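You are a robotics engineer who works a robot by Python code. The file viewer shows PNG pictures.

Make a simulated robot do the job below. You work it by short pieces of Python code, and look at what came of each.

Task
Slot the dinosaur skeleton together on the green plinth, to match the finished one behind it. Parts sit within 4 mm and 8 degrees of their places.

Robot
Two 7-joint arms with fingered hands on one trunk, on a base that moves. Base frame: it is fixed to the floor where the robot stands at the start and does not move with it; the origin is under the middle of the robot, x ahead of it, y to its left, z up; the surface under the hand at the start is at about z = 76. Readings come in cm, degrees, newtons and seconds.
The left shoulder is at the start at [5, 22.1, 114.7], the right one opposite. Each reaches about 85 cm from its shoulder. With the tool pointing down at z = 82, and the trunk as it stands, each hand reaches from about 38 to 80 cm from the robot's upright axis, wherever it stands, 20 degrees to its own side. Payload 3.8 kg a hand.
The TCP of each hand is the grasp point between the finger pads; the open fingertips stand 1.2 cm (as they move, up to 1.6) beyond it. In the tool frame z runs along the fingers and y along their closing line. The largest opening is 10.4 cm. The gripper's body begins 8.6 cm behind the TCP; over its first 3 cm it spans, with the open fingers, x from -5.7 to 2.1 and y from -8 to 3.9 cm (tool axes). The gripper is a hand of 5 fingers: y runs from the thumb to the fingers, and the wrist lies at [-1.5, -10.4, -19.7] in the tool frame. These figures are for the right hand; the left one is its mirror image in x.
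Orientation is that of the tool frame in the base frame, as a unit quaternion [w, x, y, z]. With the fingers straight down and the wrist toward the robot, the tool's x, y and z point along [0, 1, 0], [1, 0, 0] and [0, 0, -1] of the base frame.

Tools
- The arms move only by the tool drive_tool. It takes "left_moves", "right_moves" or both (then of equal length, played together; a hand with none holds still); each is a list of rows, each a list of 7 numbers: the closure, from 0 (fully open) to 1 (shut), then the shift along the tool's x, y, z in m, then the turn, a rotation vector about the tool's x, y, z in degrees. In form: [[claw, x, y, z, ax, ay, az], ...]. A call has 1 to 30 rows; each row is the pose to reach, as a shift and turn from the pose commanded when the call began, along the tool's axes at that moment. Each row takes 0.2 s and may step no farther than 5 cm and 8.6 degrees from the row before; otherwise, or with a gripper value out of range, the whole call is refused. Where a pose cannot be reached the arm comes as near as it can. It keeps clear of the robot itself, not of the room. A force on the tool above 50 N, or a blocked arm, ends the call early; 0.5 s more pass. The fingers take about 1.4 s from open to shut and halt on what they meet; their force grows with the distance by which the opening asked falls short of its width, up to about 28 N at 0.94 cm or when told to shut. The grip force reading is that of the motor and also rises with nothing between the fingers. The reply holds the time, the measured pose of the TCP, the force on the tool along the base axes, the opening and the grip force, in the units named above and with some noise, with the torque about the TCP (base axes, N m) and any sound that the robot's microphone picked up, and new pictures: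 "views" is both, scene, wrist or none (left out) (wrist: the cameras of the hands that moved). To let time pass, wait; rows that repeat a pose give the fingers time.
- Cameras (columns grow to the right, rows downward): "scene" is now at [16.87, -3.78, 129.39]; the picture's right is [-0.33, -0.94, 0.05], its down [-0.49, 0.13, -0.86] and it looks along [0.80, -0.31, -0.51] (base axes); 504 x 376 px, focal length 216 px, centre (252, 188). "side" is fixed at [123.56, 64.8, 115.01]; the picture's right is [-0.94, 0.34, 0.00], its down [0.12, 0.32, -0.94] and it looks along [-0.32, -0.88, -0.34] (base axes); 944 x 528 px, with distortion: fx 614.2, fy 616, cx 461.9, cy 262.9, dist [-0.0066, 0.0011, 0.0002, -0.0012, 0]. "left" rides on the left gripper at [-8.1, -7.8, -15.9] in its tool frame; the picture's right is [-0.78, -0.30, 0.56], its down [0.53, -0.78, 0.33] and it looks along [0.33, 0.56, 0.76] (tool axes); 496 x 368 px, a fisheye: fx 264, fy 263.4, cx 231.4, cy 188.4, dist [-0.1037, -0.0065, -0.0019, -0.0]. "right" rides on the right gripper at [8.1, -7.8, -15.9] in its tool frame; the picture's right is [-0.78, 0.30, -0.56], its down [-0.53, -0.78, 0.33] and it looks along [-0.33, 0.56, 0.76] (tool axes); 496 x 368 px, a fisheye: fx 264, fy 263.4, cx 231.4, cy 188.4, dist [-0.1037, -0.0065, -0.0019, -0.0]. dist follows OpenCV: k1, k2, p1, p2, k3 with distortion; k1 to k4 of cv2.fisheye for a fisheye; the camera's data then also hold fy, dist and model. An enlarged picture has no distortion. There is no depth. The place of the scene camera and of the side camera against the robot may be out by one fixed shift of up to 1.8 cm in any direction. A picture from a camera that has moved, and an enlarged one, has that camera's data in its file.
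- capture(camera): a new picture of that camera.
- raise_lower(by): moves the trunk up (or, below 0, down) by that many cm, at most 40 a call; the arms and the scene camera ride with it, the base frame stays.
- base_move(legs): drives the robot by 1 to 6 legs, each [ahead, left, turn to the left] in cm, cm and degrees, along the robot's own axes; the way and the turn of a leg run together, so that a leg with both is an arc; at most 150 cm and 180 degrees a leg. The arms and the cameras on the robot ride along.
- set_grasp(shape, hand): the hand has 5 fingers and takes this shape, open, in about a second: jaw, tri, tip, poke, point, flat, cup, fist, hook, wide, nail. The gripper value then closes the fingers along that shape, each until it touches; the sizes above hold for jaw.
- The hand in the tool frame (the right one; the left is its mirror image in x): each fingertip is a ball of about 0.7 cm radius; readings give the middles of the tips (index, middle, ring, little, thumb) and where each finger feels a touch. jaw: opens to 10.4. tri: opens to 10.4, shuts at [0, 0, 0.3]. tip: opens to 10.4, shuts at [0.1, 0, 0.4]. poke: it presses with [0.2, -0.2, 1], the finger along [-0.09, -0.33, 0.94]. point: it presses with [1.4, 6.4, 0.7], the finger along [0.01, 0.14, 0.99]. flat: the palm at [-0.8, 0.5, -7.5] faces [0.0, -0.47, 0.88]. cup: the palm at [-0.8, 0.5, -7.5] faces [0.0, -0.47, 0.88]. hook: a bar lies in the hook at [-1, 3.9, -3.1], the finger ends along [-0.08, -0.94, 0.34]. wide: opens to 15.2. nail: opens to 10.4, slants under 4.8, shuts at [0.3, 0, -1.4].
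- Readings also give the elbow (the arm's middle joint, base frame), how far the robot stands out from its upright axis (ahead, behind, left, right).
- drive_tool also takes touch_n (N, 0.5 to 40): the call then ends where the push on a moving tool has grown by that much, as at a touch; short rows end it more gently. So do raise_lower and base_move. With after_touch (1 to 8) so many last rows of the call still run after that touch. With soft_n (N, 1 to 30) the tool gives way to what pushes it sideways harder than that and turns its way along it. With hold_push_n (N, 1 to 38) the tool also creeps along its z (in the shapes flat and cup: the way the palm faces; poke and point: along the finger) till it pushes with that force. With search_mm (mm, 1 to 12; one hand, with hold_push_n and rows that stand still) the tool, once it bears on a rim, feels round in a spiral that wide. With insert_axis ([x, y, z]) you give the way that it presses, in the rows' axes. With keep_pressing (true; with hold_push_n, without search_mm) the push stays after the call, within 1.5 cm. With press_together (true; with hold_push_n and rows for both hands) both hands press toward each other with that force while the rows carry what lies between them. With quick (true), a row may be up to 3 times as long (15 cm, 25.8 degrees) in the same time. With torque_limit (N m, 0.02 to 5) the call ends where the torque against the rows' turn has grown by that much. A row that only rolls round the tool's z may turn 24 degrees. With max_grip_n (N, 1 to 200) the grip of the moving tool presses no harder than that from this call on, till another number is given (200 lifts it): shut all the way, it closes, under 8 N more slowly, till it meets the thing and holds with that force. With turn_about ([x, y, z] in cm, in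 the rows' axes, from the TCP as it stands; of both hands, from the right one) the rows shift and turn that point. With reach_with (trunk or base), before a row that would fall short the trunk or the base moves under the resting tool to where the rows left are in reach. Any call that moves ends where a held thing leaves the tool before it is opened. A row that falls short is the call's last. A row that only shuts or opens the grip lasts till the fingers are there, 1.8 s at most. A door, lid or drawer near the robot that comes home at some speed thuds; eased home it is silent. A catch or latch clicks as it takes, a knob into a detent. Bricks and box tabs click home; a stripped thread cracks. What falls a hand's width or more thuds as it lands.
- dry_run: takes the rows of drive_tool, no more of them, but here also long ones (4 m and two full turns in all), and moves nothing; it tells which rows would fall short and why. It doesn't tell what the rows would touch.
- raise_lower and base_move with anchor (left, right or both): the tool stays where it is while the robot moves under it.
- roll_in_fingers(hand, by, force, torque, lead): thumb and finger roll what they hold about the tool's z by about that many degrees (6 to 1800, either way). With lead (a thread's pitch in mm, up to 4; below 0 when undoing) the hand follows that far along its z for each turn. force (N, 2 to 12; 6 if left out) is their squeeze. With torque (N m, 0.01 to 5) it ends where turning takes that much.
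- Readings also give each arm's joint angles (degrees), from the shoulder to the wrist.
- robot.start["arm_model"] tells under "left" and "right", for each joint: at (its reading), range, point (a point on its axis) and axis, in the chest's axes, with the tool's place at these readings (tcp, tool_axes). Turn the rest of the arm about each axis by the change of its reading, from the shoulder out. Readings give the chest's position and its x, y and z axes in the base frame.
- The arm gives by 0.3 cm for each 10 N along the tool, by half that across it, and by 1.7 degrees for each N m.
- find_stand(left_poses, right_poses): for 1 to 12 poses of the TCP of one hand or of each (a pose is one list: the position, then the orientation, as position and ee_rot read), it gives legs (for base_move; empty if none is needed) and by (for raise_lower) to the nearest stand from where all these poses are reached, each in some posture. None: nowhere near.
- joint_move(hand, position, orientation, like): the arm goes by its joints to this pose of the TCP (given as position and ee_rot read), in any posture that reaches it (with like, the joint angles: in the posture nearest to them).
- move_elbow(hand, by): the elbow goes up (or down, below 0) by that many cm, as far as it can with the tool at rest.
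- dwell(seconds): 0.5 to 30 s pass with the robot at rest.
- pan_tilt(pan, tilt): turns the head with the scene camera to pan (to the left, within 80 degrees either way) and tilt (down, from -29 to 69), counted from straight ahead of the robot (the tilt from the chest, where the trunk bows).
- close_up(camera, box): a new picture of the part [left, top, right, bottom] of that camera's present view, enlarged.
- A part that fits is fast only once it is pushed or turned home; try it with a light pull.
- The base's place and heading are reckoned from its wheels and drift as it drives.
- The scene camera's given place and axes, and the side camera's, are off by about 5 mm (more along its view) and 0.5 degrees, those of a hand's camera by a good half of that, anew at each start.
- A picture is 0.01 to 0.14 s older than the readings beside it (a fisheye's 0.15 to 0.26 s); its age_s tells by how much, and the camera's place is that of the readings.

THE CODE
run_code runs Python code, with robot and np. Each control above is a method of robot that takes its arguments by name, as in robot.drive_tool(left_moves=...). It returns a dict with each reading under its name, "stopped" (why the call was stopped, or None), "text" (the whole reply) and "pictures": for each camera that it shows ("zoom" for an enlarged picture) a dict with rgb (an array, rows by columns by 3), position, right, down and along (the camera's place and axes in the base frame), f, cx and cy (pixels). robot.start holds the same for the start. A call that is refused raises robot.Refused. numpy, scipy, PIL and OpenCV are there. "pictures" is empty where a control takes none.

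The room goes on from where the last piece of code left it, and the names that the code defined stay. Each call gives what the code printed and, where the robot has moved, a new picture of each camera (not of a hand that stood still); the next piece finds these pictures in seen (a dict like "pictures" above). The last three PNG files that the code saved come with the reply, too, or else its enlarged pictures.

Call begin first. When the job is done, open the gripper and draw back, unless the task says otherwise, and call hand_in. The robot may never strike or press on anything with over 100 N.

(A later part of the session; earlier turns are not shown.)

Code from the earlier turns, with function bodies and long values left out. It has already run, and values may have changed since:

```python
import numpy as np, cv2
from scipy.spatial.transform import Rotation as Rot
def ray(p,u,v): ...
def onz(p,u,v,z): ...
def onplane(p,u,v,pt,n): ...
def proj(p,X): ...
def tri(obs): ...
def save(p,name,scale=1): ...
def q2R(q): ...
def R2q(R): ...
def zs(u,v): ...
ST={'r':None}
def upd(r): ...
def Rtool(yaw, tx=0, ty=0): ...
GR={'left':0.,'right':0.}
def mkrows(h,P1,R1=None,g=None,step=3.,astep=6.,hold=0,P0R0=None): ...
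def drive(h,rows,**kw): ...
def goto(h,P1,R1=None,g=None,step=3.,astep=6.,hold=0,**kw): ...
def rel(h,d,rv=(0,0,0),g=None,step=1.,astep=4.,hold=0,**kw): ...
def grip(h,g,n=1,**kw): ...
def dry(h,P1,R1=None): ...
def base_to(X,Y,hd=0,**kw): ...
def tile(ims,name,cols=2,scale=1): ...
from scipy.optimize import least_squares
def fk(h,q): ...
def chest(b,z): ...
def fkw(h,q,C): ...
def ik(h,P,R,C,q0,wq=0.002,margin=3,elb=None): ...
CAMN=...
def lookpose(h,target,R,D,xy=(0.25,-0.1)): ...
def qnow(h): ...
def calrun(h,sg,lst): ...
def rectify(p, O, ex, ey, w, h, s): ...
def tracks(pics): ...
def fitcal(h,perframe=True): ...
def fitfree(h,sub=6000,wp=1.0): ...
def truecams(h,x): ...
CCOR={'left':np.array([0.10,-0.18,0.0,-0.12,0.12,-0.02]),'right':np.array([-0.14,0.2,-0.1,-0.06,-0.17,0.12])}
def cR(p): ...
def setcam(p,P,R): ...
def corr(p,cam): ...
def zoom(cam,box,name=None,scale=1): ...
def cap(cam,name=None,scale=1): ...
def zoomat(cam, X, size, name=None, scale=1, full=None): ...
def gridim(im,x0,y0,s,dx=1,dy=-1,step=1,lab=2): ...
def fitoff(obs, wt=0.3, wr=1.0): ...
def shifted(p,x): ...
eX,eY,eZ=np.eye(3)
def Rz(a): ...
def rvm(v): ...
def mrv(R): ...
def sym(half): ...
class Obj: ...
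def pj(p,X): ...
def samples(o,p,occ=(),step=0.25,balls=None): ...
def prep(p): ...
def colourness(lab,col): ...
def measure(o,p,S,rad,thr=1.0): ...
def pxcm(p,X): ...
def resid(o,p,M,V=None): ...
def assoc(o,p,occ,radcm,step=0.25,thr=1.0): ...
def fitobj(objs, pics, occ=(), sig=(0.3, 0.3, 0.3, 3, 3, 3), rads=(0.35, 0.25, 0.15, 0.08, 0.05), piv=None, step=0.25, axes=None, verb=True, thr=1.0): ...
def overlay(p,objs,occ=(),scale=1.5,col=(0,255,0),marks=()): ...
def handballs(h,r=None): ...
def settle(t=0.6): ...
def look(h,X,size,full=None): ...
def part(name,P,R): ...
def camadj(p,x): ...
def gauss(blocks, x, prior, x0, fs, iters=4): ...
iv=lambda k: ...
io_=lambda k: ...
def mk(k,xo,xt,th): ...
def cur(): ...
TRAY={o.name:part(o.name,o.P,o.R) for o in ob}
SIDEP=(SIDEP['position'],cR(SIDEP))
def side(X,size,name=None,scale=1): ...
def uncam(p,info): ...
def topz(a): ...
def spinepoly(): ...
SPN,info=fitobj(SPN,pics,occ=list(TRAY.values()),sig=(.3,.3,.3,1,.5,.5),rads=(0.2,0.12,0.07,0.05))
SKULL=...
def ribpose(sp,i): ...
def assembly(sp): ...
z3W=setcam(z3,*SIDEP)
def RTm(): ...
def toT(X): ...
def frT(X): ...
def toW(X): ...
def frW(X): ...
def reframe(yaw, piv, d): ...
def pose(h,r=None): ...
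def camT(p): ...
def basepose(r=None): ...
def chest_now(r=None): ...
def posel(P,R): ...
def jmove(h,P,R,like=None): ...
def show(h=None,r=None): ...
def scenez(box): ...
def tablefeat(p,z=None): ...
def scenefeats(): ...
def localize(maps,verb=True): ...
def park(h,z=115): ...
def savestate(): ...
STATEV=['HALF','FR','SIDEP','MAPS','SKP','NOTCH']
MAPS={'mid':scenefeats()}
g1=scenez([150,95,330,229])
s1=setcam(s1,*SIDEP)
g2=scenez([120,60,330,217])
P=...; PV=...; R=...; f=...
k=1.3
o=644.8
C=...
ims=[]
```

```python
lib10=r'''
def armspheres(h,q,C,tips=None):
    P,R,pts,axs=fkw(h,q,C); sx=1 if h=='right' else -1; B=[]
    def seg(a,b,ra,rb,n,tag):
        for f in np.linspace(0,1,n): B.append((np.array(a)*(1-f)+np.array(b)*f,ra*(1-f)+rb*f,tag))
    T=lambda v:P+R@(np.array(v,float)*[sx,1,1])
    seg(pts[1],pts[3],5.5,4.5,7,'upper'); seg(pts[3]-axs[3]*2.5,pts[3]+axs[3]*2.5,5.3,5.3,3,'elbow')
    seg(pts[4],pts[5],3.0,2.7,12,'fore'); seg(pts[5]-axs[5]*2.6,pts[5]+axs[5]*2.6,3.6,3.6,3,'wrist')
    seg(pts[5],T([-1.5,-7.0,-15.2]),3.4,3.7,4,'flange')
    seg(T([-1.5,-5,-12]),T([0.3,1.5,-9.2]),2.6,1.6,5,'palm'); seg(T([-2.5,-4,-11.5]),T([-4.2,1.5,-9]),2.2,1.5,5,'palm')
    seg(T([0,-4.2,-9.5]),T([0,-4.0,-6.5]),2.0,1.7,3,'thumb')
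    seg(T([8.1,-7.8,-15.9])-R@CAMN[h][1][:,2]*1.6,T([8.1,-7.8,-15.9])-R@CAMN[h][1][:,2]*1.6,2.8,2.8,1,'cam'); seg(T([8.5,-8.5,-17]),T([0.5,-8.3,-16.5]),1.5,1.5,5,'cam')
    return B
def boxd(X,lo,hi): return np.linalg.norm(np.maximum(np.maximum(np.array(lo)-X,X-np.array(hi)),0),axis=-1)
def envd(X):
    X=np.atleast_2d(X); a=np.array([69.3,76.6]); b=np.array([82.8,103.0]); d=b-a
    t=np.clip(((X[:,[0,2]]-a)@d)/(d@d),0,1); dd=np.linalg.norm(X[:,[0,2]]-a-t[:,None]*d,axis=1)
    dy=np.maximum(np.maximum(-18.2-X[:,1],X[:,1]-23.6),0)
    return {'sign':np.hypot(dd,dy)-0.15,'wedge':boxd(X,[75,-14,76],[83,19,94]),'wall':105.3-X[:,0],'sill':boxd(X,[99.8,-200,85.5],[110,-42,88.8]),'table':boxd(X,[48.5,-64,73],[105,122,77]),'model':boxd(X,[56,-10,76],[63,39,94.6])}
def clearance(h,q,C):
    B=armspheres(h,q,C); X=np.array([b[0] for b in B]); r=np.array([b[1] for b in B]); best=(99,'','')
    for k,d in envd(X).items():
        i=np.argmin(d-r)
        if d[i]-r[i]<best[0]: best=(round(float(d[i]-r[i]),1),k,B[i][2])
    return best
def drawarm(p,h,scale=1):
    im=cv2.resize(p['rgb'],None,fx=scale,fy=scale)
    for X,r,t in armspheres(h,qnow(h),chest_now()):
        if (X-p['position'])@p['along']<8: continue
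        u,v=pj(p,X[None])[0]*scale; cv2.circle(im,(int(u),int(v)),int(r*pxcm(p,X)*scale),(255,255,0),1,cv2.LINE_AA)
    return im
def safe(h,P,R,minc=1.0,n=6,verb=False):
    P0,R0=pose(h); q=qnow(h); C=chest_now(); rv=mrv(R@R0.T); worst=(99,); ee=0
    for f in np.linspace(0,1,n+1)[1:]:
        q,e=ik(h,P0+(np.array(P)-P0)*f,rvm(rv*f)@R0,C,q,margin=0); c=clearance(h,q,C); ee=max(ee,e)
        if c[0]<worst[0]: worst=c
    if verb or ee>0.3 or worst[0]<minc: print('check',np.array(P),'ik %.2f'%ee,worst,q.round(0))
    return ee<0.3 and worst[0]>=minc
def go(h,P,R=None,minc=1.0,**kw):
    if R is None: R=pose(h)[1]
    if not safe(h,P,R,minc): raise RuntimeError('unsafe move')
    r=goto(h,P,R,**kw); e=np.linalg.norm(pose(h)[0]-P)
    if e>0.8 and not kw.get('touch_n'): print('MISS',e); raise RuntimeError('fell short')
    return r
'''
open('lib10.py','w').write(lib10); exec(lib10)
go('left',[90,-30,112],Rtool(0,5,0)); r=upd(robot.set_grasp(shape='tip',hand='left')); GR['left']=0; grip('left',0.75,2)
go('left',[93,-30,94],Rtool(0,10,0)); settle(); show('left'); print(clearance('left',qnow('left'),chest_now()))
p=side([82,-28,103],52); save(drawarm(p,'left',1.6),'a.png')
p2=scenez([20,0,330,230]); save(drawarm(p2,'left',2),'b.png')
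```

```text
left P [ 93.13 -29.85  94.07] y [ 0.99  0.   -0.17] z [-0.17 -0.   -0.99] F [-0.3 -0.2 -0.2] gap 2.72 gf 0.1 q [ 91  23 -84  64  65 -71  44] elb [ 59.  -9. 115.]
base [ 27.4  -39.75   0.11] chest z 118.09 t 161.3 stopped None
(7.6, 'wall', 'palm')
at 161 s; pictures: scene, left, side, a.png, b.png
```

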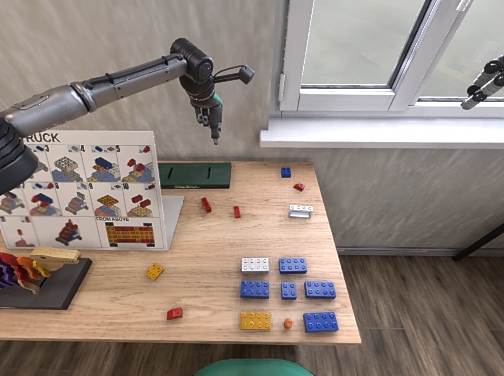

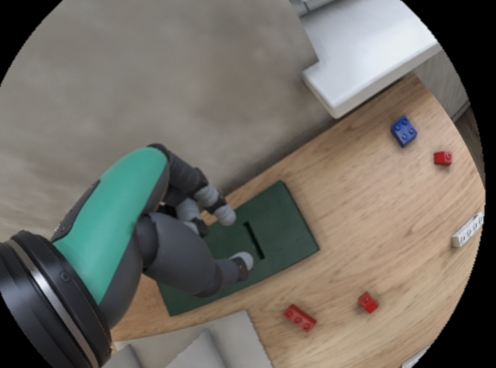

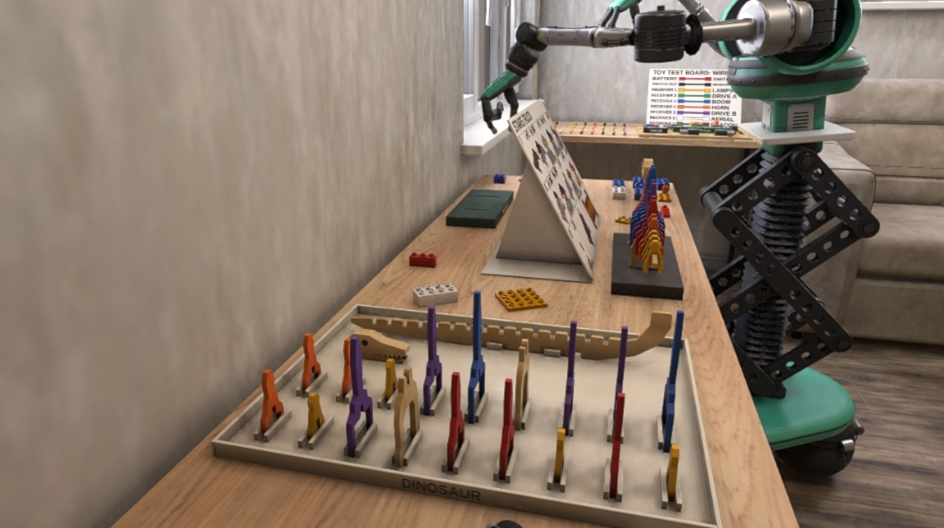

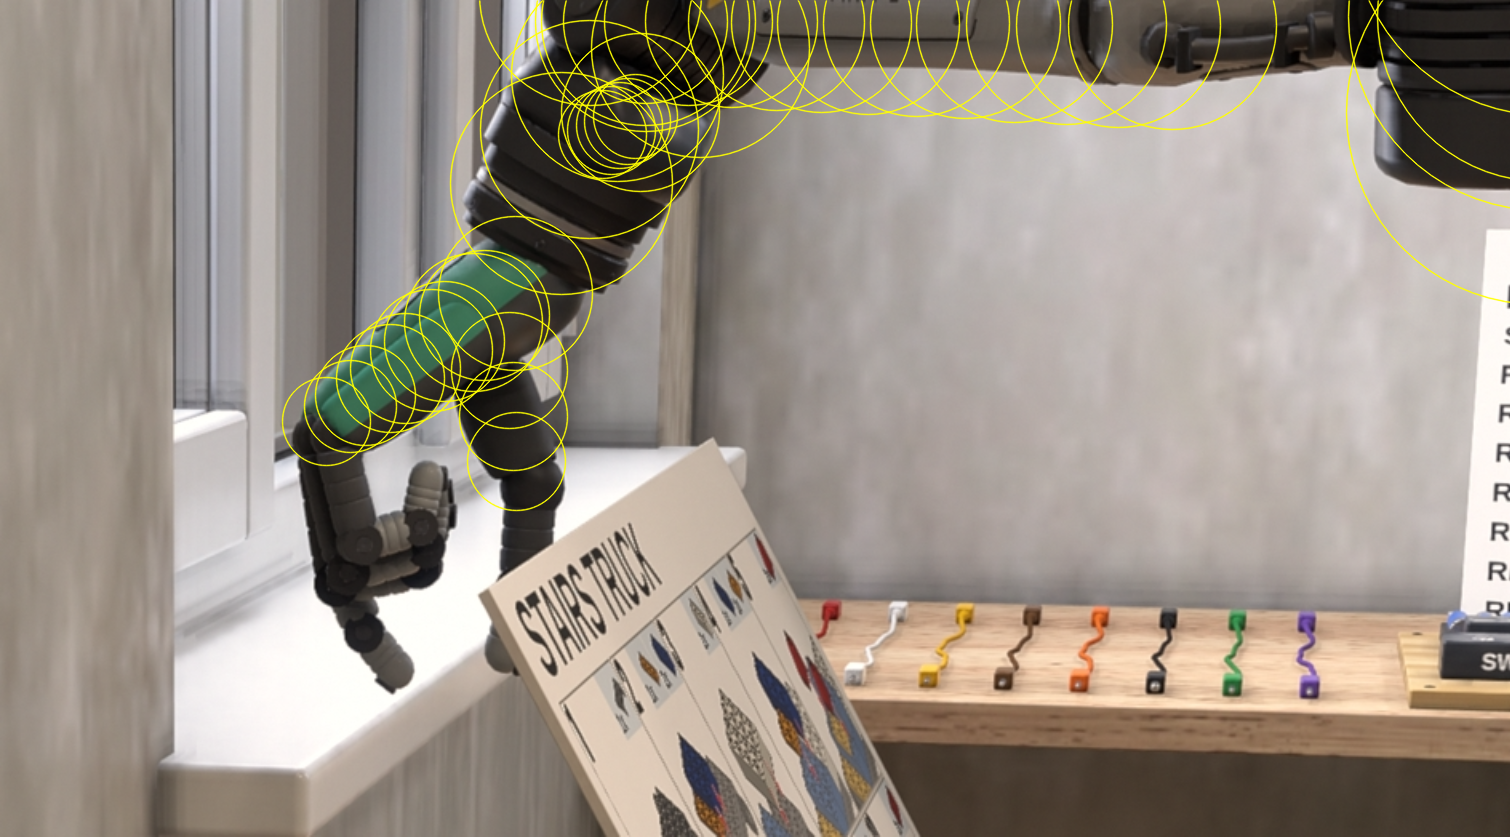

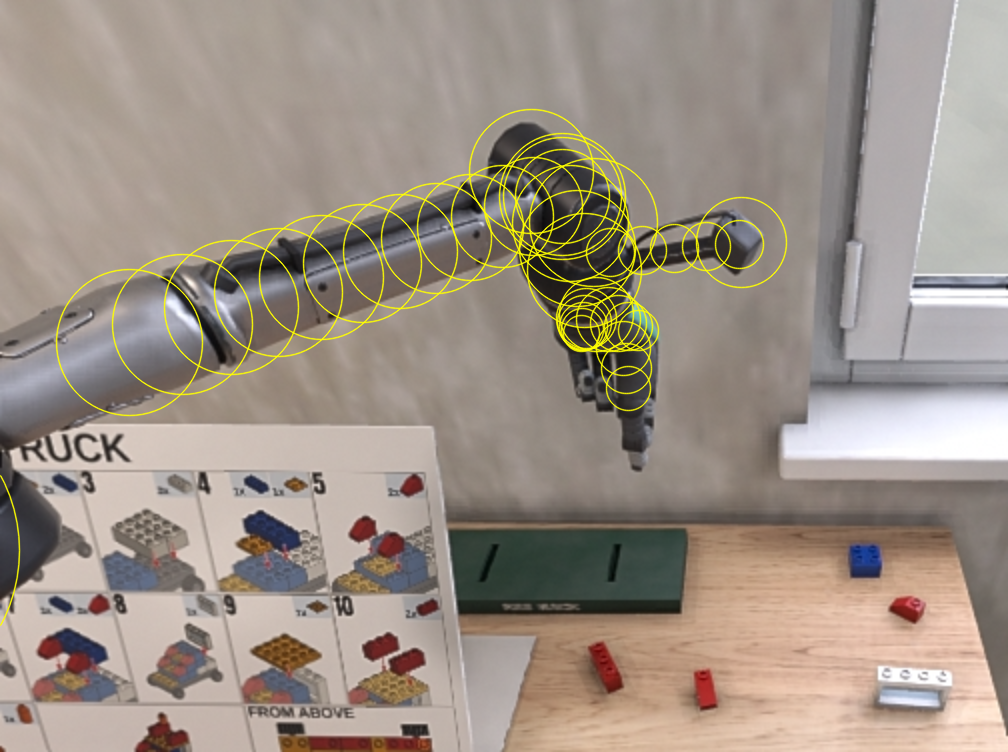

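```python
lib10=open('lib10.py').read().replace("seg(pts[4],pts[5],3.0,2.7,12,'fore'); seg(pts[5]-axs[5]*2.6,pts[5]+axs[5]*2.6,3.6,3.6,3,'wrist')","seg(pts[4],pts[5],2.5,2.1,14,'fore'); seg(pts[5]-axs[5]*2.6,pts[5]+axs[5]*2.6,3.1,3.1,3,'wrist')").replace("seg(pts[5],T([-1.5,-7.0,-15.2]),3.4,3.7,4,'flange')","seg(pts[5],T([-1.5,-6.4,-14.3]),3.3,3.4,5,'flange')")
open('lib10.py','w').write(lib10); exec(lib10)
go('left',[88,-28,112],Rtool(0,5,0))
q0=qnow('left')
for nm,P in [('hindleg',[95.5,-11.7,85.2]),('spine',[95.5,-22,85.0]),('spine2',[95.5,-26,85.0]),('Y15',[95.5,2.4,87.5]),('O11',[95.5,-6.2,89.2]),('R9',[95.5,-10.6,90.6])]:
    for tx,ty in [(0,0),(0,20),(0,35),(6,0),(6,20),(12,0),(12,20)]:
        out=[]
        for b,cz in [((28,-40,0),118),((28,-25,0),118),((28,-55,0),118),((28,-40,0),125)]:
            C=chest(b,cz); q,e=ik('left',np.array(P),Rtool(0,tx,ty),C,q0,elb=cz+2); c=clearance('left',q,C)
            out.append('%5.1f %-6s e%3d'%(c[0],c[2],q[3]) if e<0.2 else '   --   %4.1f    '%e)
        print(nm,tx,ty,' | '.join(out))
```

```text
hindleg 0 0  -1.9 wrist  e 67 |  -2.5 wrist  e 67 |  -0.5 flange e 48 |  -1.8 wrist  e 52
hindleg 0 20  -2.5 wrist  e 68 |  -2.6 wrist  e 61 |  -1.8 wrist  e 59 |  -2.5 wrist  e 53
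hindleg 0 35  -0.2 fore   e 66 |  -0.6 fore   e 52 |   0.6 fore   e 62 |   0.5 fore   e 49
hindleg 6 0   0.7 wrist  e 59 |   0.0 wrist  e 59 |   1.6 fore   e 37 |   1.1 wrist  e 42
hindleg 6 20  -0.3 wrist  e 61 |  -0.6 wrist  e 53 |   0.6 wrist  e 51 |  -0.3 wrist  e 44
hindleg 12 0   3.2 fore   e 49 |   2.7 wrist  e 49 |    --    0.2     |   3.4 fore   e 25
hindleg 12 20   2.2 wrist  e 52 |   1.9 wrist  e 42 |   2.5 fore   e 39 |   2.5 wrist  e 30
spine 0 0   0.2 flange e 68 |   0.1 wrist  e 57 |   0.2 flange e 63 |   0.2 flange e 54
spine 0 20   4.6 fore   e 65 |   4.1 fore   e 43 |   5.7 fore   e 67 |   5.8 fore   e 49
spine 0 35   6.7 palm   e 58 |   6.8 palm   e 15 |   6.7 palm   e 66 |   6.7 palm   e 38
spine 6 0   2.0 fore   e 61 |   1.7 wrist  e 48 |   2.0 fore   e 55 |   2.2 flange e 45
spine 6 20   4.9 fore   e 57 |   4.2 fore   e 29 |   5.8 palm   e 60 |   5.8 palm   e 39
spine 12 0   3.2 fore   e 51 |   3.0 fore   e 35 |   3.1 fore   e 44 |   3.5 fore   e 30
spine 12 20   4.8 palm   e 47 |    --    0.8     |   4.8 palm   e 50 |   4.8 palm   e 18
spine2 0 0   2.9 fore   e 67 |   2.5 fore   e 50 |   2.9 wrist  e 66 |   3.5 flange e 52
spine2 0 20   6.7 palm   e 61 |   6.7 palm   e 28 |   6.7 palm   e 68 |   6.7 palm   e 44
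spine2 0 35   6.7 palm   e 53 |    --    1.9     |   6.7 palm   e 66 |   6.7 palm   e 28
spine2 6 0   3.5 fore   e 59 |   3.0 fore   e 39 |   4.2 fore   e 58 |   4.4 fore   e 43
spine2 6 20   5.8 palm   e 53 |    --    0.7     |   5.8 palm   e 61 |   5.8 palm   e 32
spine2 12 0   4.1 fore   e 50 |   3.1 fore   e 17 |   4.8 palm   e 48 |   4.8 palm   e 26
spine2 12 20   4.8 palm   e 43 |    --    2.1     |   4.8 palm   e 52 |    --    0.5    
Y15 0 0   0.9 flange e 52 |   0.1 wrist  e 69 |    --    2.5     |   0.9 flange e 34
Y15 0 20  -0.9 wrist  e 62 |  -1.3 wrist  e 70 |   0.5 flange e 25 |  -0.9 wrist  e 47
Y15 0 35  -2.2 wrist  e 65 |  -2.5 wrist  e 68 |  -1.4 wrist  e 41 |  -2.4 wrist  e 49
Y15 6 0   3.0 flange e 42 |   2.3 wrist  e 61 |    --    3.7     |    --    0.3    
Y15 6 20   1.6 wrist  e 54 |   0.9 wrist  e 63 |    --    0.9     |   1.8 wrist  e 36
Y15 12 0   4.6 fore   e 24 |   4.7 wrist  e 52 |    --    5.1     |    --    1.8    
Y15 12 20   4.0 cam    e 43 |   3.3 wrist  e 54 |    --    2.4     |    --    0.2    
O11 0 0   1.8 flange e 66 |   1.5 wrist  e 72 |   1.9 flange e 37 |   1.8 flange e 53
O11 0 20   0.5 wrist  e 70 |   0.3 wrist  e 69 |   1.2 wrist  e 54 |   0.4 wrist  e 58
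O11 0 35  -1.8 wrist  e 70 |  -1.8 wrist  e 63 |  -1.5 wrist  e 60 |  -1.8 wrist  e 56
O11 6 0   3.8 flange e 58 |   3.4 wrist  e 64 |   3.8 flange e 13 |   3.8 flange e 43
O11 6 20   2.5 wrist  e 63 |   2.2 wrist  e 61 |   2.8 cam    e 45 |   2.5 wrist  e 49
O11 12 0   4.8 palm   e 47 |   4.8 palm   e 55 |    --    1.5     |   4.8 palm   e 27
O11 12 20   4.3 cam    e 53 |   4.3 cam    e 52 |   4.3 cam    e 29 |   4.3 cam    e 37
R9 0 0   2.7 flange e 70 |   2.7 flange e 71 |   2.7 flange e 51 |   2.7 flange e 59
R9 0 20   1.8 wrist  e 72 |   1.7 wrist  e 66 |   2.2 wrist  e 62 |   1.7 wrist  e 61
R9 0 35   1.1 wrist  e 71 |   0.9 wrist  e 59 |   1.5 flange e 66 |   0.9 wrist  e 58
R9 6 0   4.5 flange e 62 |   4.5 flange e 64 |   4.5 flange e 40 |   4.5 flange e 50
R9 6 20   3.6 wrist  e 65 |   3.4 wrist  e 58 |   4.2 wrist  e 54 |   3.6 wrist  e 53
R9 12 0   4.8 palm   e 52 |   4.8 palm   e 54 |   4.8 palm   e 16 |   4.8 palm   e 37
R9 12 20   4.8 palm   e 56 |   4.8 palm   e 48 |   4.8 palm   e 42 |   4.8 palm   e 42
at 163 s; pictures: scene, left, side
```

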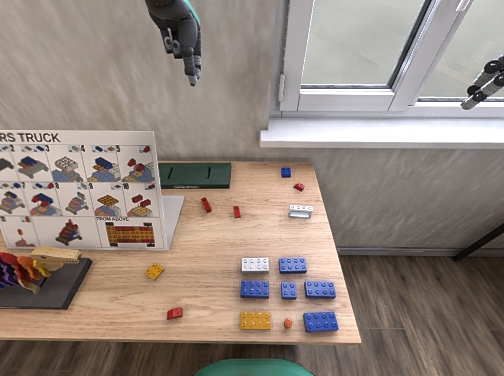

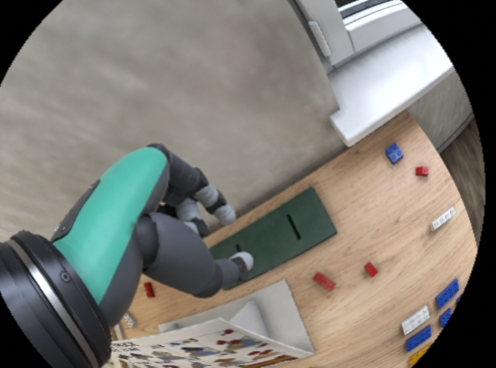

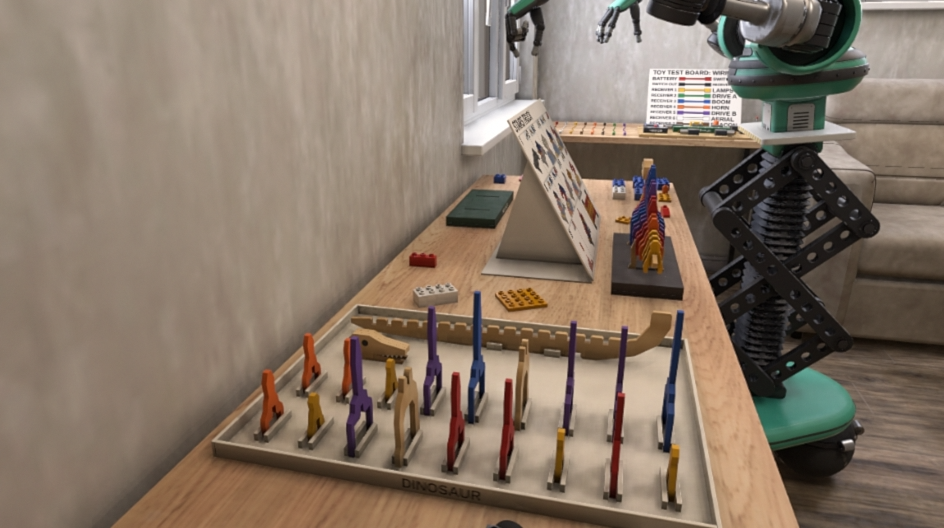

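```python
lib11=r'''
class Wire(Obj):
    def __init__(s,name,V,E,P,R): s.name=name; s.V=np.array(V,float); s.E=E; s.P=np.array(P,float); s.R=np.array(R,float); s.col=None
    def copy(s,P=None,R=None): return Wire(s.name,s.V,s.E,s.P if P is None else P,s.R if R is None else R)
    def lv(s): return s.V
    def edges(s,C): return [(i,j,True,np.array([0,0,-1e-3])) for i,j in s.E]
    def occludes(s,C,X,eps=0): return np.zeros(len(X),bool)
PLD={'w':10.8,'l':27.55,'h':2.3,'sl':5.82,'sw':0.62,'sy':[-6.52,6.52],'sx':0.0}
def plinth(P,R):
    # P = middle of the top face, R: x across, y along, z up
    d=PLD; body=Obj('G',[(-d['l']/2,0),(d['l']/2,0),(d['l']/2,-d['h']),(-d['l']/2,-d['h'])],d['w'],P,R,None); L=[body]
    for k,y in enumerate(d['sy']):
        a=d['sl']/2; w=d['sw']/2; x=d['sx']
        V=[(x-a+.3,y-w,-.18),(x+a-.3,y-w,-.18),(x-a+.3,y+w,-.18),(x+a-.3,y+w,-.18),(x-a,y-w,0),(x-a,y+w,0),(x+a,y-w,0),(x+a,y+w,0)]
        L.append(Wire('slot%d'%k,V,[(0,1),(2,3),(4,5),(6,7)],P,R))
    return L
def signobj(): return Obj('sign',[(69.3,76.6),(82.6,103.2),(83.1,103),(82.5,98),(87.5,76.6)],42.2,[0,2.7,0],Rz(-90),None)
'''
open('lib11.py','w').write(lib11); exec(lib11)
PL=plinth([95.5,-18.22,78.9],np.eye(3)); SG=signobj()
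for pp in [PV[1:3],PV[3:5],PV[:1]]:
    g,info=fitobj(PL[0],pp,occ=[SG],sig=(.3,.3,.3,.2,.2,.5),rads=(0.3,0.15,0.08,0.06))
    for k in (1,2):
        g2,info=fitobj(PL[k].copy(g.P,g.R),pp,sig=(.2,.2,.001,.01,.01,.01),rads=(0.12,0.08,0.06),step=0.1,thr=0.4)
save(overlay(PV[2],[g],occ=[SG]),'a.png')
go('left',[66,-12,118],Rtool(-15)); park('left',118); settle(); localize([MAPS['pl']]); MAPS['pl27']=scenefeats()
base_to(21,-40); base_to(21,25); localize([MAPS['mid']]); base_to(21,55); localize([MAPS['mid']]); show()
```

```text
fit G dx [ 0.11 -0.02  0.12 -0.04  0.08  0.03] sd [0.   0.01 0.01 0.09 0.08 0.02] n 507 frac 0.94 med 0.005
fit slot0 dx [-0.01 -0.06 -0.    0.    0.    0.  ] sd [0.01 0.   0.   0.01 0.01 0.01] n 129 frac 1.00 med 0.008
fit slot1 dx [-0.   -0.12 -0.   -0.    0.    0.  ] sd [0.01 0.   0.   0.01 0.01 0.01] n 116 frac 1.00 med 0.002
fit G dx [-0.08  0.06  0.15 -0.19  0.04  0.04] sd [0.   0.01 0.01 0.09 0.07 0.03] n 481 frac 1.00 med 0.005
fit slot0 dx [-0.   -0.08 -0.    0.    0.    0.  ] sd [0.01 0.   0.   0.01 0.01 0.01] n 140 frac 1.00 med 0.002
fit slot1 dx [-0.01  0.06 -0.   -0.    0.   -0.  ] sd [0.01 0.01 0.   0.01 0.01 0.01] n 64 frac 0.55 med 0.003
fit G dx [ 0.09 -0.19 -0.03  0.36 -0.29  0.21] sd [0.01 0.01 0.02 0.09 0.1  0.05] n 343 frac 0.86 med 0.011
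fit slot0 dx [-0.01 -0.1  -0.    0.    0.   -0.  ] sd [0.01 0.   0.   0.01 0.01 0.01] n 116 frac 0.57 med 0.015
fit slot1 dx [ 0.01 -0.11  0.    0.    0.    0.  ] sd [0.01 0.01 0.   0.01 0.01 0.01] n 37 frac 1.00 med 0.007
loc n 857 / 1798 yaw 0.05 d [-0.    0.01] at [ 82. -45.] scale 1.0008 base [ 27.41 -39.7    0.06] 
loc n 1324 / 2614 yaw -0.49 d [0.41 0.54] at [82. 27.] scale 0.9980 base [20.02 24.7  -0.06] 
loc n 63 / 573 yaw -0.28 d [-0.05 -0.05] at [82. 52.] scale 0.9998 base [20.48 54.17  0.32] 
left P [ 58.61  87.77 117.94] y [ 0.82 -0.57 -0.  ] z [-0. -0. -1.] F [ 1.5 -0.3  0.4] gap 2.72 gf 0.0 q [106  92 -62 116 112 -86  -5] elb [ 26. 106. 119.]
right P [ 58.91  21.37 115.04] y [ 0.82  0.58 -0.  ] z [ 0. -0. -1.] F [-0.1 -0.2 -0.2] gap 10.38 gf 0.2 q [ -1  83  44 120 105 -88  -3] elb [ 27.   3. 116.]
base [20.48 54.17  0.32] chest z 117.83 t 175.9 stopped None
at 176 s; pictures: scene, right, left, side, a.png
```

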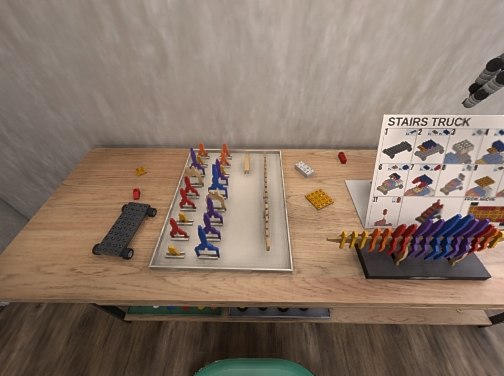

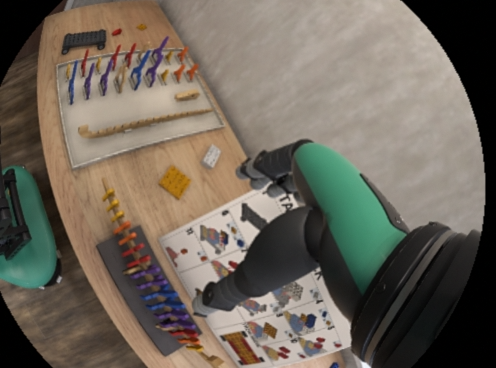

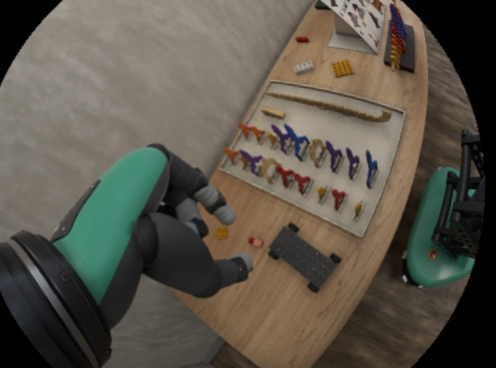

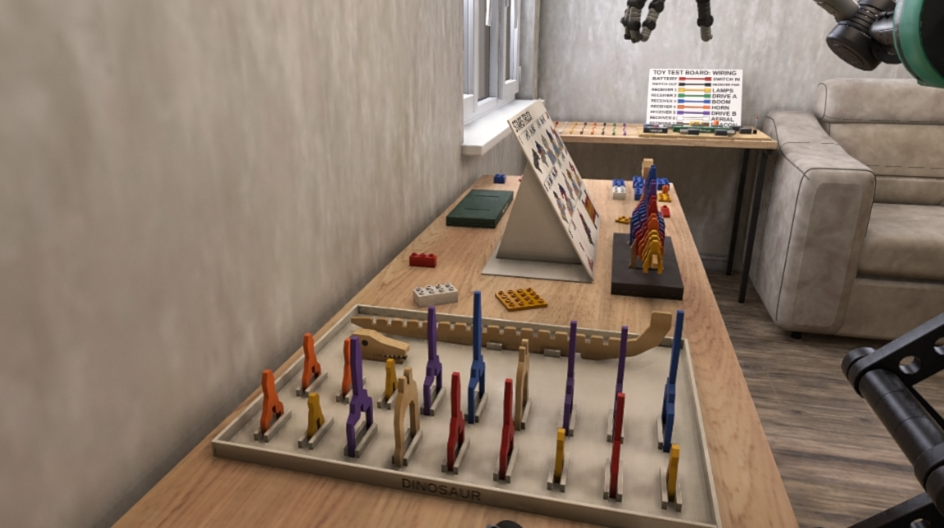

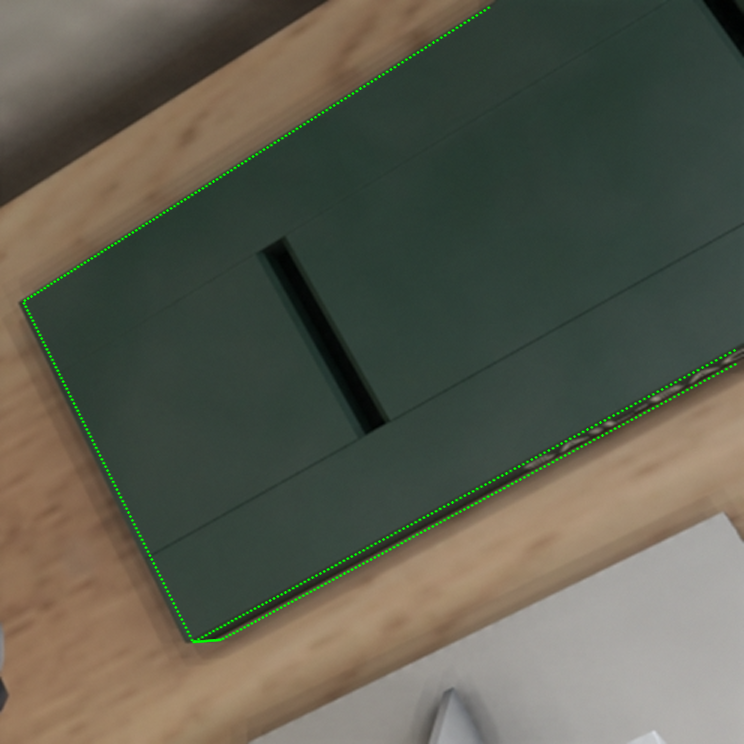

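```python
PLD['sy']=[-6.6,6.42]; PL=plinth([95.5,-18.2,78.95],np.eye(3))
def trayobjs(): return list(TRAY.values())
TRAY['S']=SPN; TRAY['K']=SKULL
g,info=fitobj(trayobjs(),[scenez([140,135,310,275])],sig=(1,1,.1,.02,.02,1),piv=[78,65,80],rads=(0.6,0.4,0.25,0.15,0.1),step=0.5)
reframe(info['x'][5],info['piv'],[info['x'][0],info['x'][1],0]); MAPS['tray']=scenefeats()
base_to(28,55); localize([MAPS['tray']]); MAPS['tray28']=scenefeats(); savestate()
def graspR(o,tilt,lean): return Rz(mrv(o.R)[2])@Rtool(-90,tilt,lean)
o=TRAY['LB']; R=graspR(o,8,5)
go('left',[72,80,108],Rtool(-65,4,0)); go('left',o.P+[0,0,12],R); grip('left',0.64,3)
go('left',o.P+[0,0,4.5],R); settle(); show('left'); print(ST['r']['left_fingertips'])
w=look('left',o.P+[0,0,0],14); s=side(o.P+[0,0,2.5],20)
P,Rr=pose('left'); T=P+np.array(ST['r']['left_fingertips'])@Rr.T
save(overlay(w,trayobjs(),scale=2,marks=[T[0],T[4]]),'a.png'); save(overlay(s,[o],scale=1.3,marks=[T[0],T[4]]),'b.png')
```

```text
fit B1 dx [-0.06  0.11 -0.02  0.   -0.01  0.06] sd [0.01 0.   0.01 0.02 0.02 0.01] n 1245 frac 0.50 med 0.021
loc n 624 / 1835 yaw -0.11 d [ 0.07 -0.1 ] at [86. 70.] scale 1.0007 base [28.03 55.16 -0.13] 
left P [83.97 73.58 90.13] y [-0.03 -0.99 -0.14] z [ 0.09  0.13 -0.99] F [-0.4 -0.5  0.7] gap 3.83 gf 0.0 q [ 82  45 -79  77 104 -71 -67] elb [ 54.  96. 113.]
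base [28.02 55.15 -0.13] chest z 117.93 t 183.9 stopped None
[[-0.05, 2.47, 0.43], [0.86, -0.46, -4.65], [2.52, -0.64, -5.46], [3.56, -0.85, -6.21], [-0.03, -2.68, 0.3]]
at 184 s; pictures: scene, right, left, side, a.png, b.png
```

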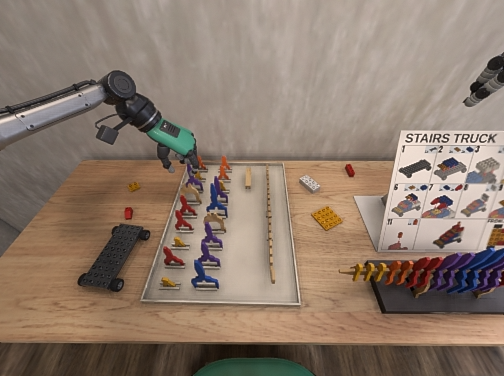

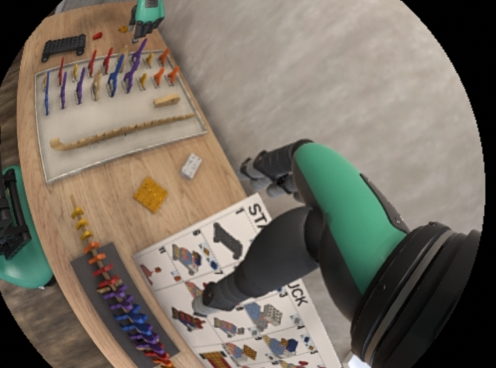

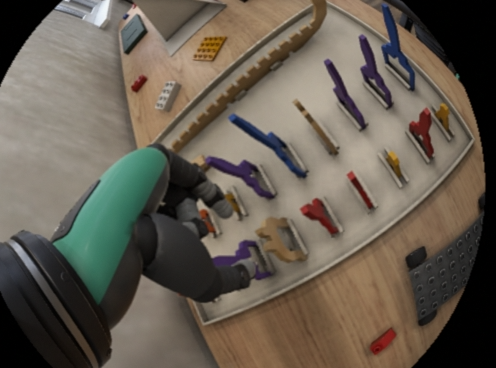

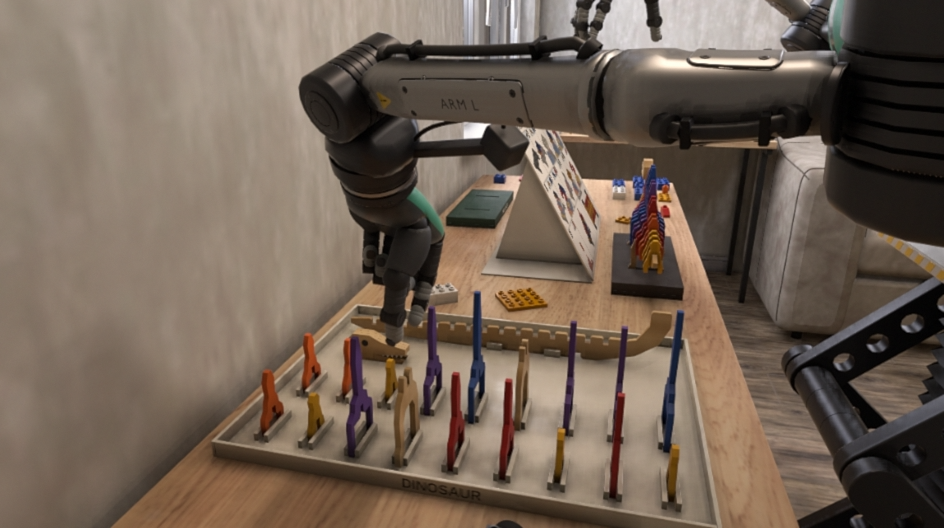

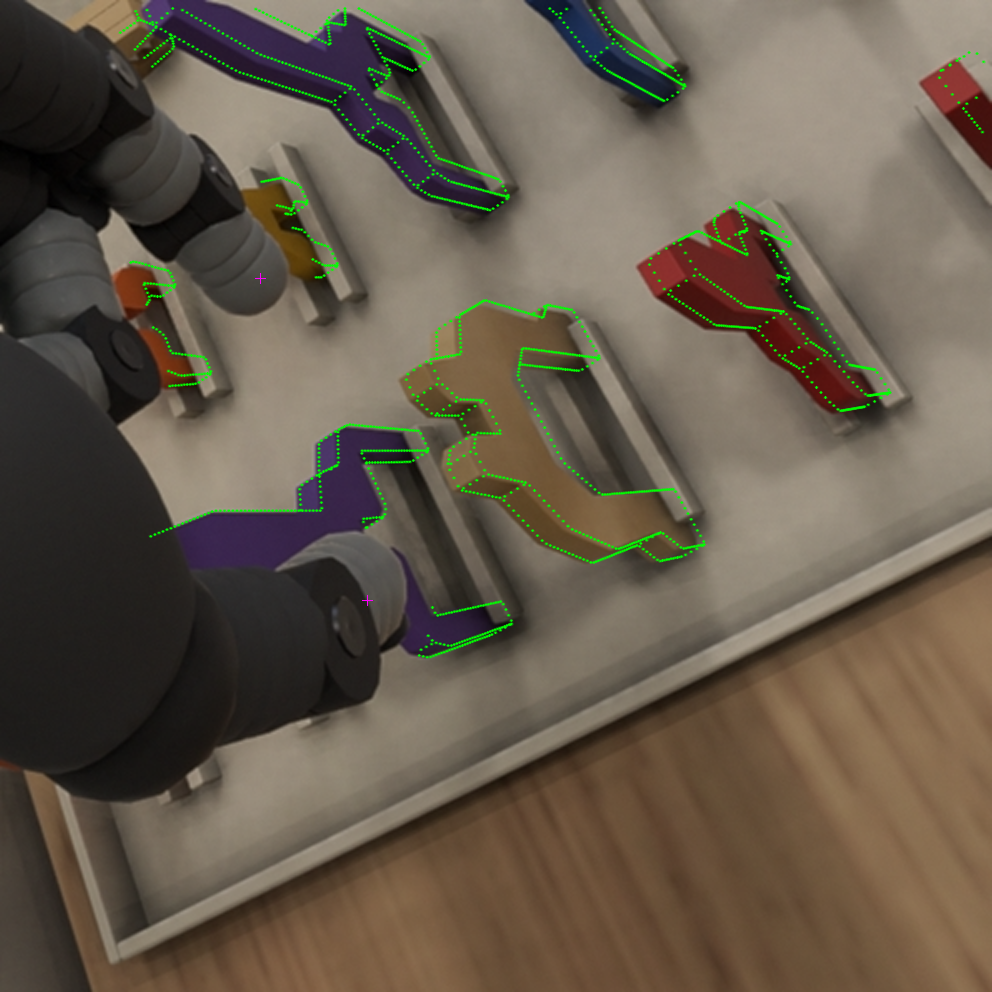

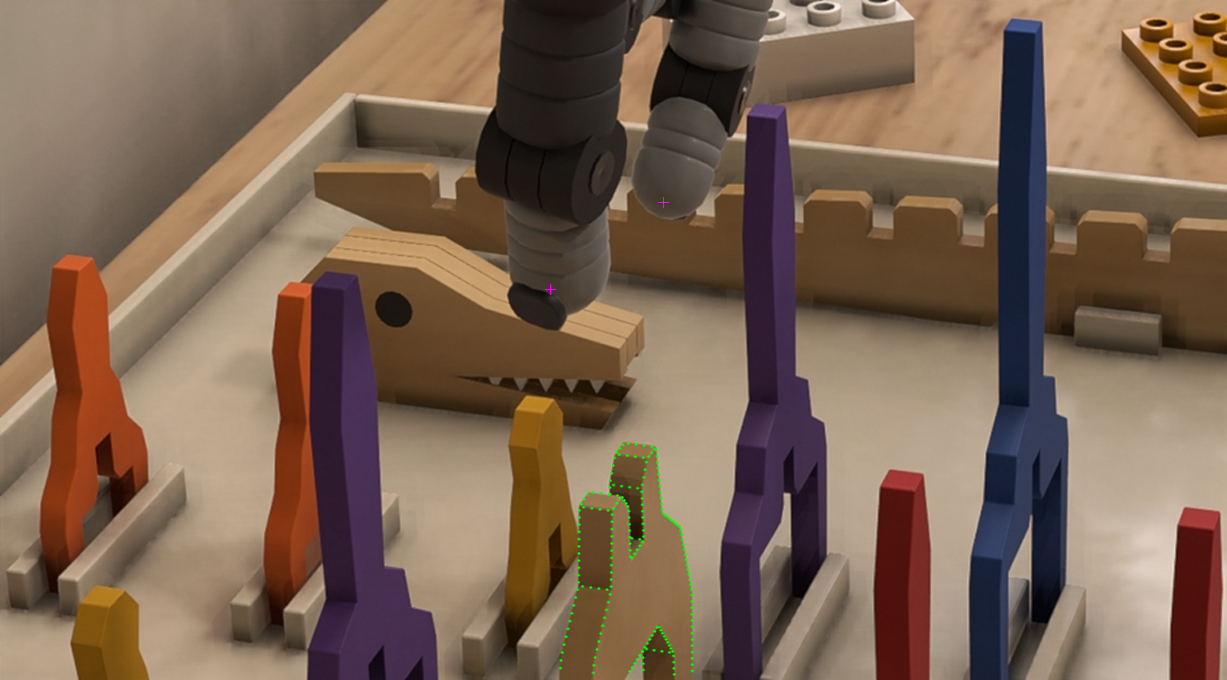

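```python
def fitball(p,c0,r0,a0,a1,fixr=None):
    c=np.array(c0,float); r=r0; an=np.radians(np.linspace(a0,a1,60)); n=np.c_[np.cos(an),np.sin(an)]
    dummy=Obj('x',[(0,0),(1,0),(0,1)],1,[0,0,0],np.eye(3))
    for rad in [r0*0.25,r0*0.12,r0*0.06]:
        M=measure(dummy,p,dict(uv=c+r*n,n=n,sil=np.ones(60,bool)),rad,0.3)
        s=least_squares(lambda x:np.r_[np.linalg.norm(M['m']-x[:2],axis=1)-x[2],0 if fixr is None else (x[2]-fixr)*10],[*c,r],loss='soft_l1',f_scale=0.5); c=s.x[:2]; r=s.x[2]
    return c,r,np.median(abs(s.fun))
wide=look('left',o.P+[-2,-3,-3],22)
g,infoW=fitobj(trayobjs(),[w,wide],sig=(.4,.4,.4,.15,.15,.3),piv=o.P,rads=(0.4,0.25,0.15,0.08,0.05))
wi=look('left',T[0],3.5); wt=look('left',T[4],3.5); ss=side((T[0]+T[4])/2,9)
ims=[];obs={}
for nm,p,X,a0,a1 in [('wi',wi,T[0],-30,120),('wt',wt,T[4],-100,15),('si',ss,T[0],20,190),('st',ss,T[4],-10,75)]:
    X=X-Rr[:,2]*0.35; s_=pxcm(p,X); c,r,e=fitball(p,pj(p,X[None])[0],0.7*s_,a0,a1); obs[nm]=(p,c); print(nm,c,r/s_,e)
    im=p['rgb'].copy(); cv2.circle(im,(int(c[0]*16),int(c[1]*16)),int(r*16),(0,255,0),1,cv2.LINE_AA,4); u=int(c[0]); ims.append(im[:496,max(0,u-248):u+248])
tile(ims,'a.png',4,0.8)
for a,b,k in [('wi','si',0),('wt','st',4)]:
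    X,e=tri([(uncam(obs[a][0],infoW),*obs[a][1]),(obs[b][0],*obs[b][1])])
    X2=infoW['piv']+infoW['G']@(X-infoW['piv'])+infoW['d']; print(a,e,'tool',Rr.T@(X2-P),'reading',ST['r']['left_fingertips'][k])
print('cam in tool',Rr.T@(w['position']-P))
```

```text
fit B1 dx [ 0.25 -0.1  -0.27  0.12  0.04  0.08] sd [0.   0.   0.   0.01 0.02 0.01] n 2108 frac 0.68 med 0.008
wi [227.02 236.94] 0.6568526247933546 0.2911400032007805
wt [215.21 221.7 ] 0.7579567294351125 0.7898424450769852
si [569.42 144.18] 0.749633623692928 0.6458265471106301
st [374.95 286.79] 0.8954274035462412 0.15970987914515433
wi [0.05, 0.05] tool [0.1  2.58 0.21] reading [-0.05, 2.47, 0.43]
wt [0.07, 0.07] tool [ 0.18 -2.5   0.12] reading [-0.03, -2.68, 0.3]
cam in tool [ -8.12  -7.59 -15.85]
at 184 s; pictures: a.png
```

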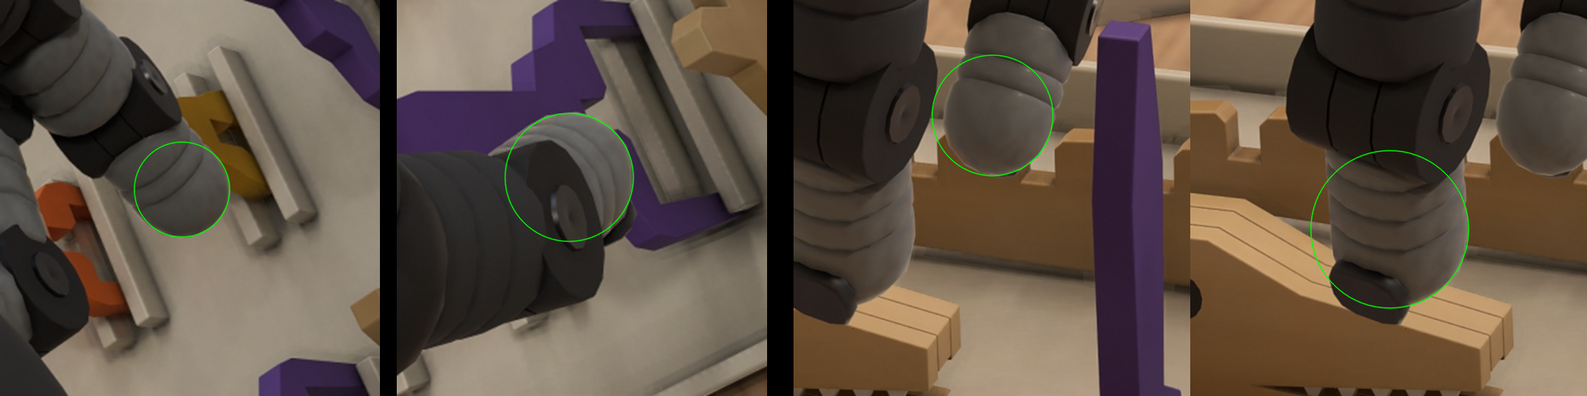

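```python
lib12=r'''
def toolcam(p,h='left'):
    tm,Rm=MOUNT[h]; R=cR(p)@Rm.T; return p['position']-R@tm,R
def look(h,X,size,full=None):
    p=zoomat(h,X,size,full=full)
    if h in('left','right'):
        P,R=pose(h); P2,R2=toolcam(p,h); p['balls']=[(P2+R2@R.T@(B-P),r) for B,r in handballs(h)]
    return p
def tipmid(h='left'):
    T=np.array(ST['r'][h+'_fingertips']); sh=ST['r'][h+'_shape']
    return (T[0]+T[4])/2 if sh=='tip' else ((T[0]+T[1])/2+T[4])/2
def tmove(h,d,rv=(0,0,0),Rt=None,n=None,hold=0,g=None,step=0.5,**kw):
    # shift d and turn rv, given in world axes, as rows along the tool's axes Rt
    Rt=pose(h)[1] if Rt is None else Rt; dl=Rt.T@np.array(d,float); rl=Rt.T@np.array(rv,float); g=GR[h] if g is None else g
    n=n or int(max(1,np.ceil(np.linalg.norm(dl)/step),np.ceil(np.linalg.norm(rl)/3))); n=min(n,30-hold)
    rows=[[float(g)]+list(map(float,dl*i/n/100))+list(map(float,rl*i/n)) for i in range(1,n+1)]
    r=drive(h,rows+[rows[-1]]*hold,**kw)
    if r['stopped']: print('STOP',r['stopped'])
    return r
def seetray(name,size=13,wide=True,rads=(0.4,0.25,0.15,0.08,0.05)):
    o=TRAY[name]; f=cap('left'); c=o.w(np.r_[0,(o.poly.min(0)+o.poly.max(0))/2]) if name!='S' else pose('left')[0]-[0,0,2]
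    ps=[look('left',c,size,f)]; near=[q for q in trayobjs() if q.name==name or np.linalg.norm((q.P-c)[:2])<18 or q.name=='S']
    if wide: ps.append(look('left',c+[-3,-3,0],24,f))
    g,info=fitobj(near,ps,sig=(.4,.4,.4,.15,.15,.3),piv=c,rads=rads,step=0.3,verb=False)
    o1=[q for q in g if q.name==name][0]
    o2,i2=fitobj(o1,ps,occ=g,sig=(.1,.1,.03,.3,.5,1.5),piv=c,rads=(0.12,0.07,0.05),step=0.15,verb=False)
    print('see',name,'group',info['x'].round(2),'%.2f'%info['frac'],'own',i2['x'].round(2),'%.2f n%d'%(i2['frac'],i2['n']))
    return o2,ps[0],g,min(1,i2['frac'])
'''
open('lib12.py','w').write(lib12); exec(lib12)
Rm=Rot.from_matrix(CAMN['left'][1]).as_matrix()@rvm(CCOR['left'][3:]+[-0.02,-0.05,-0.07]); tm=np.array([-8.2,-7.7,-15.8])
Tt=np.array(ST['r']['left_fingertips'])
for it in range(2):
    MOUNT={'left':(tm,Rm)}; d=[]
    for nm,k in [('wi',0),('wt',4)]:
        p,c=obs[nm]; P2,R2=toolcam(p); X=P2+R2@Tt[k]; oo,dd=ray(p,*c); d.append(R2.T@(oo+dd*((X-oo)@dd)-X))
    print(d); tm=tm-np.mean(d,0)
MOUNT={'left':(tm,Rm)}; print(tm); STATEV.append('MOUNT')
def align(name,tilt,lean,depth,up,tol=0.04,n=4,local=None,mid=None):
    for it in range(n):
        o2,p,g,fr=seetray(name,wide=(it==0)); Pt,Rt=toolcam(p)
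        if fr<0.3: raise RuntimeError('poor fit')
        Rg=graspR(o2,tilt,lean); m=np.array([0,0,0.35]) if mid is None else mid
        Pg=o2.w([0,0,-depth] if local is None else local)+eZ*up-Rg@m; d=Pg-Pt; rv=mrv(Rg@Rt.T); print('  err',d,rv)
        if np.abs(d).max()<tol and np.abs(rv).max()<0.5: break
        if it<n-1: tmove('left',d,rv,Rt); settle(0.5)
    return o2,p,g
o2,p,g=align('LB',8,5,0.65,2.0,tol=0.08,n=3)
o2,p,g=align('LB',8,5,0.65,0.0); show('left'); print(ST['r']['left_fingertips'])
Pt,Rt=toolcam(p); T=Pt+np.array(ST['r']['left_fingertips'])@Rt.T
save(overlay(p,[o2],scale=1.6,marks=[T[0],T[4]]),'a.png'); side(o.P+[0,0,-1],12,'b.png')
```

```text
[array([ 0.1 ,  0.05, -0.09]), array([ 0.1 ,  0.08, -0.08])]
[array([ 0.  , -0.01,  0.01]), array([-0.  ,  0.01, -0.  ])]
[ -8.3   -7.77 -15.72]
see LB group [ 0.25 -0.09 -0.27  0.14  0.02  0.07] 0.66 own [ 0.01 -0.01 -0.02 -0.12 -0.04 -0.03] 0.69 n565
  err [ 0.14  0.06 -3.34] [0.14 0.09 0.43]
see LB group [ 0.21  0.08 -0.28  0.11  0.05  0.14] 0.77 own [ 0.   -0.    0.    0.03  0.07  0.05] 0.74 n285
  err [ 0.01 -0.03  0.04] [-0.18 -0.06  0.18]
see LB group [ 0.21  0.09 -0.29  0.19  0.03  0.14] 0.65 own [ 0.01 -0.01 -0.02 -0.1   0.06 -0.01] 0.71 n577
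  err [ 0.02 -0.03 -1.99] [-0.18 -0.06  0.12]
see LB group [ 0.13  0.03 -0.28  0.08  0.18  0.13] 0.80 own [-0.    0.    0.    0.04  0.11  0.08] 0.79 n290
  err [ 0.02 -0.02 -0.03] [-0.1  -0.19 -0.36]
left P [84.03 73.66 84.62] y [-0.02 -0.99 -0.14] z [ 0.09  0.14 -0.99] F [0.3 0.1 0.2] gap 3.83 gf 0.2 q [ 78  43 -81  74 103 -66 -70] elb [ 54.  95. 110.]
base [28.02 55.15 -0.13] chest z 117.94 t 188.0 stopped None
[[-0.05, 2.47, 0.43], [0.86, -0.46, -4.65], [2.52, -0.64, -5.46], [3.56, -0.85, -6.21], [-0.03, -2.68, 0.3]]
at 188 s; pictures: scene, left, side, a.png, b.png
```

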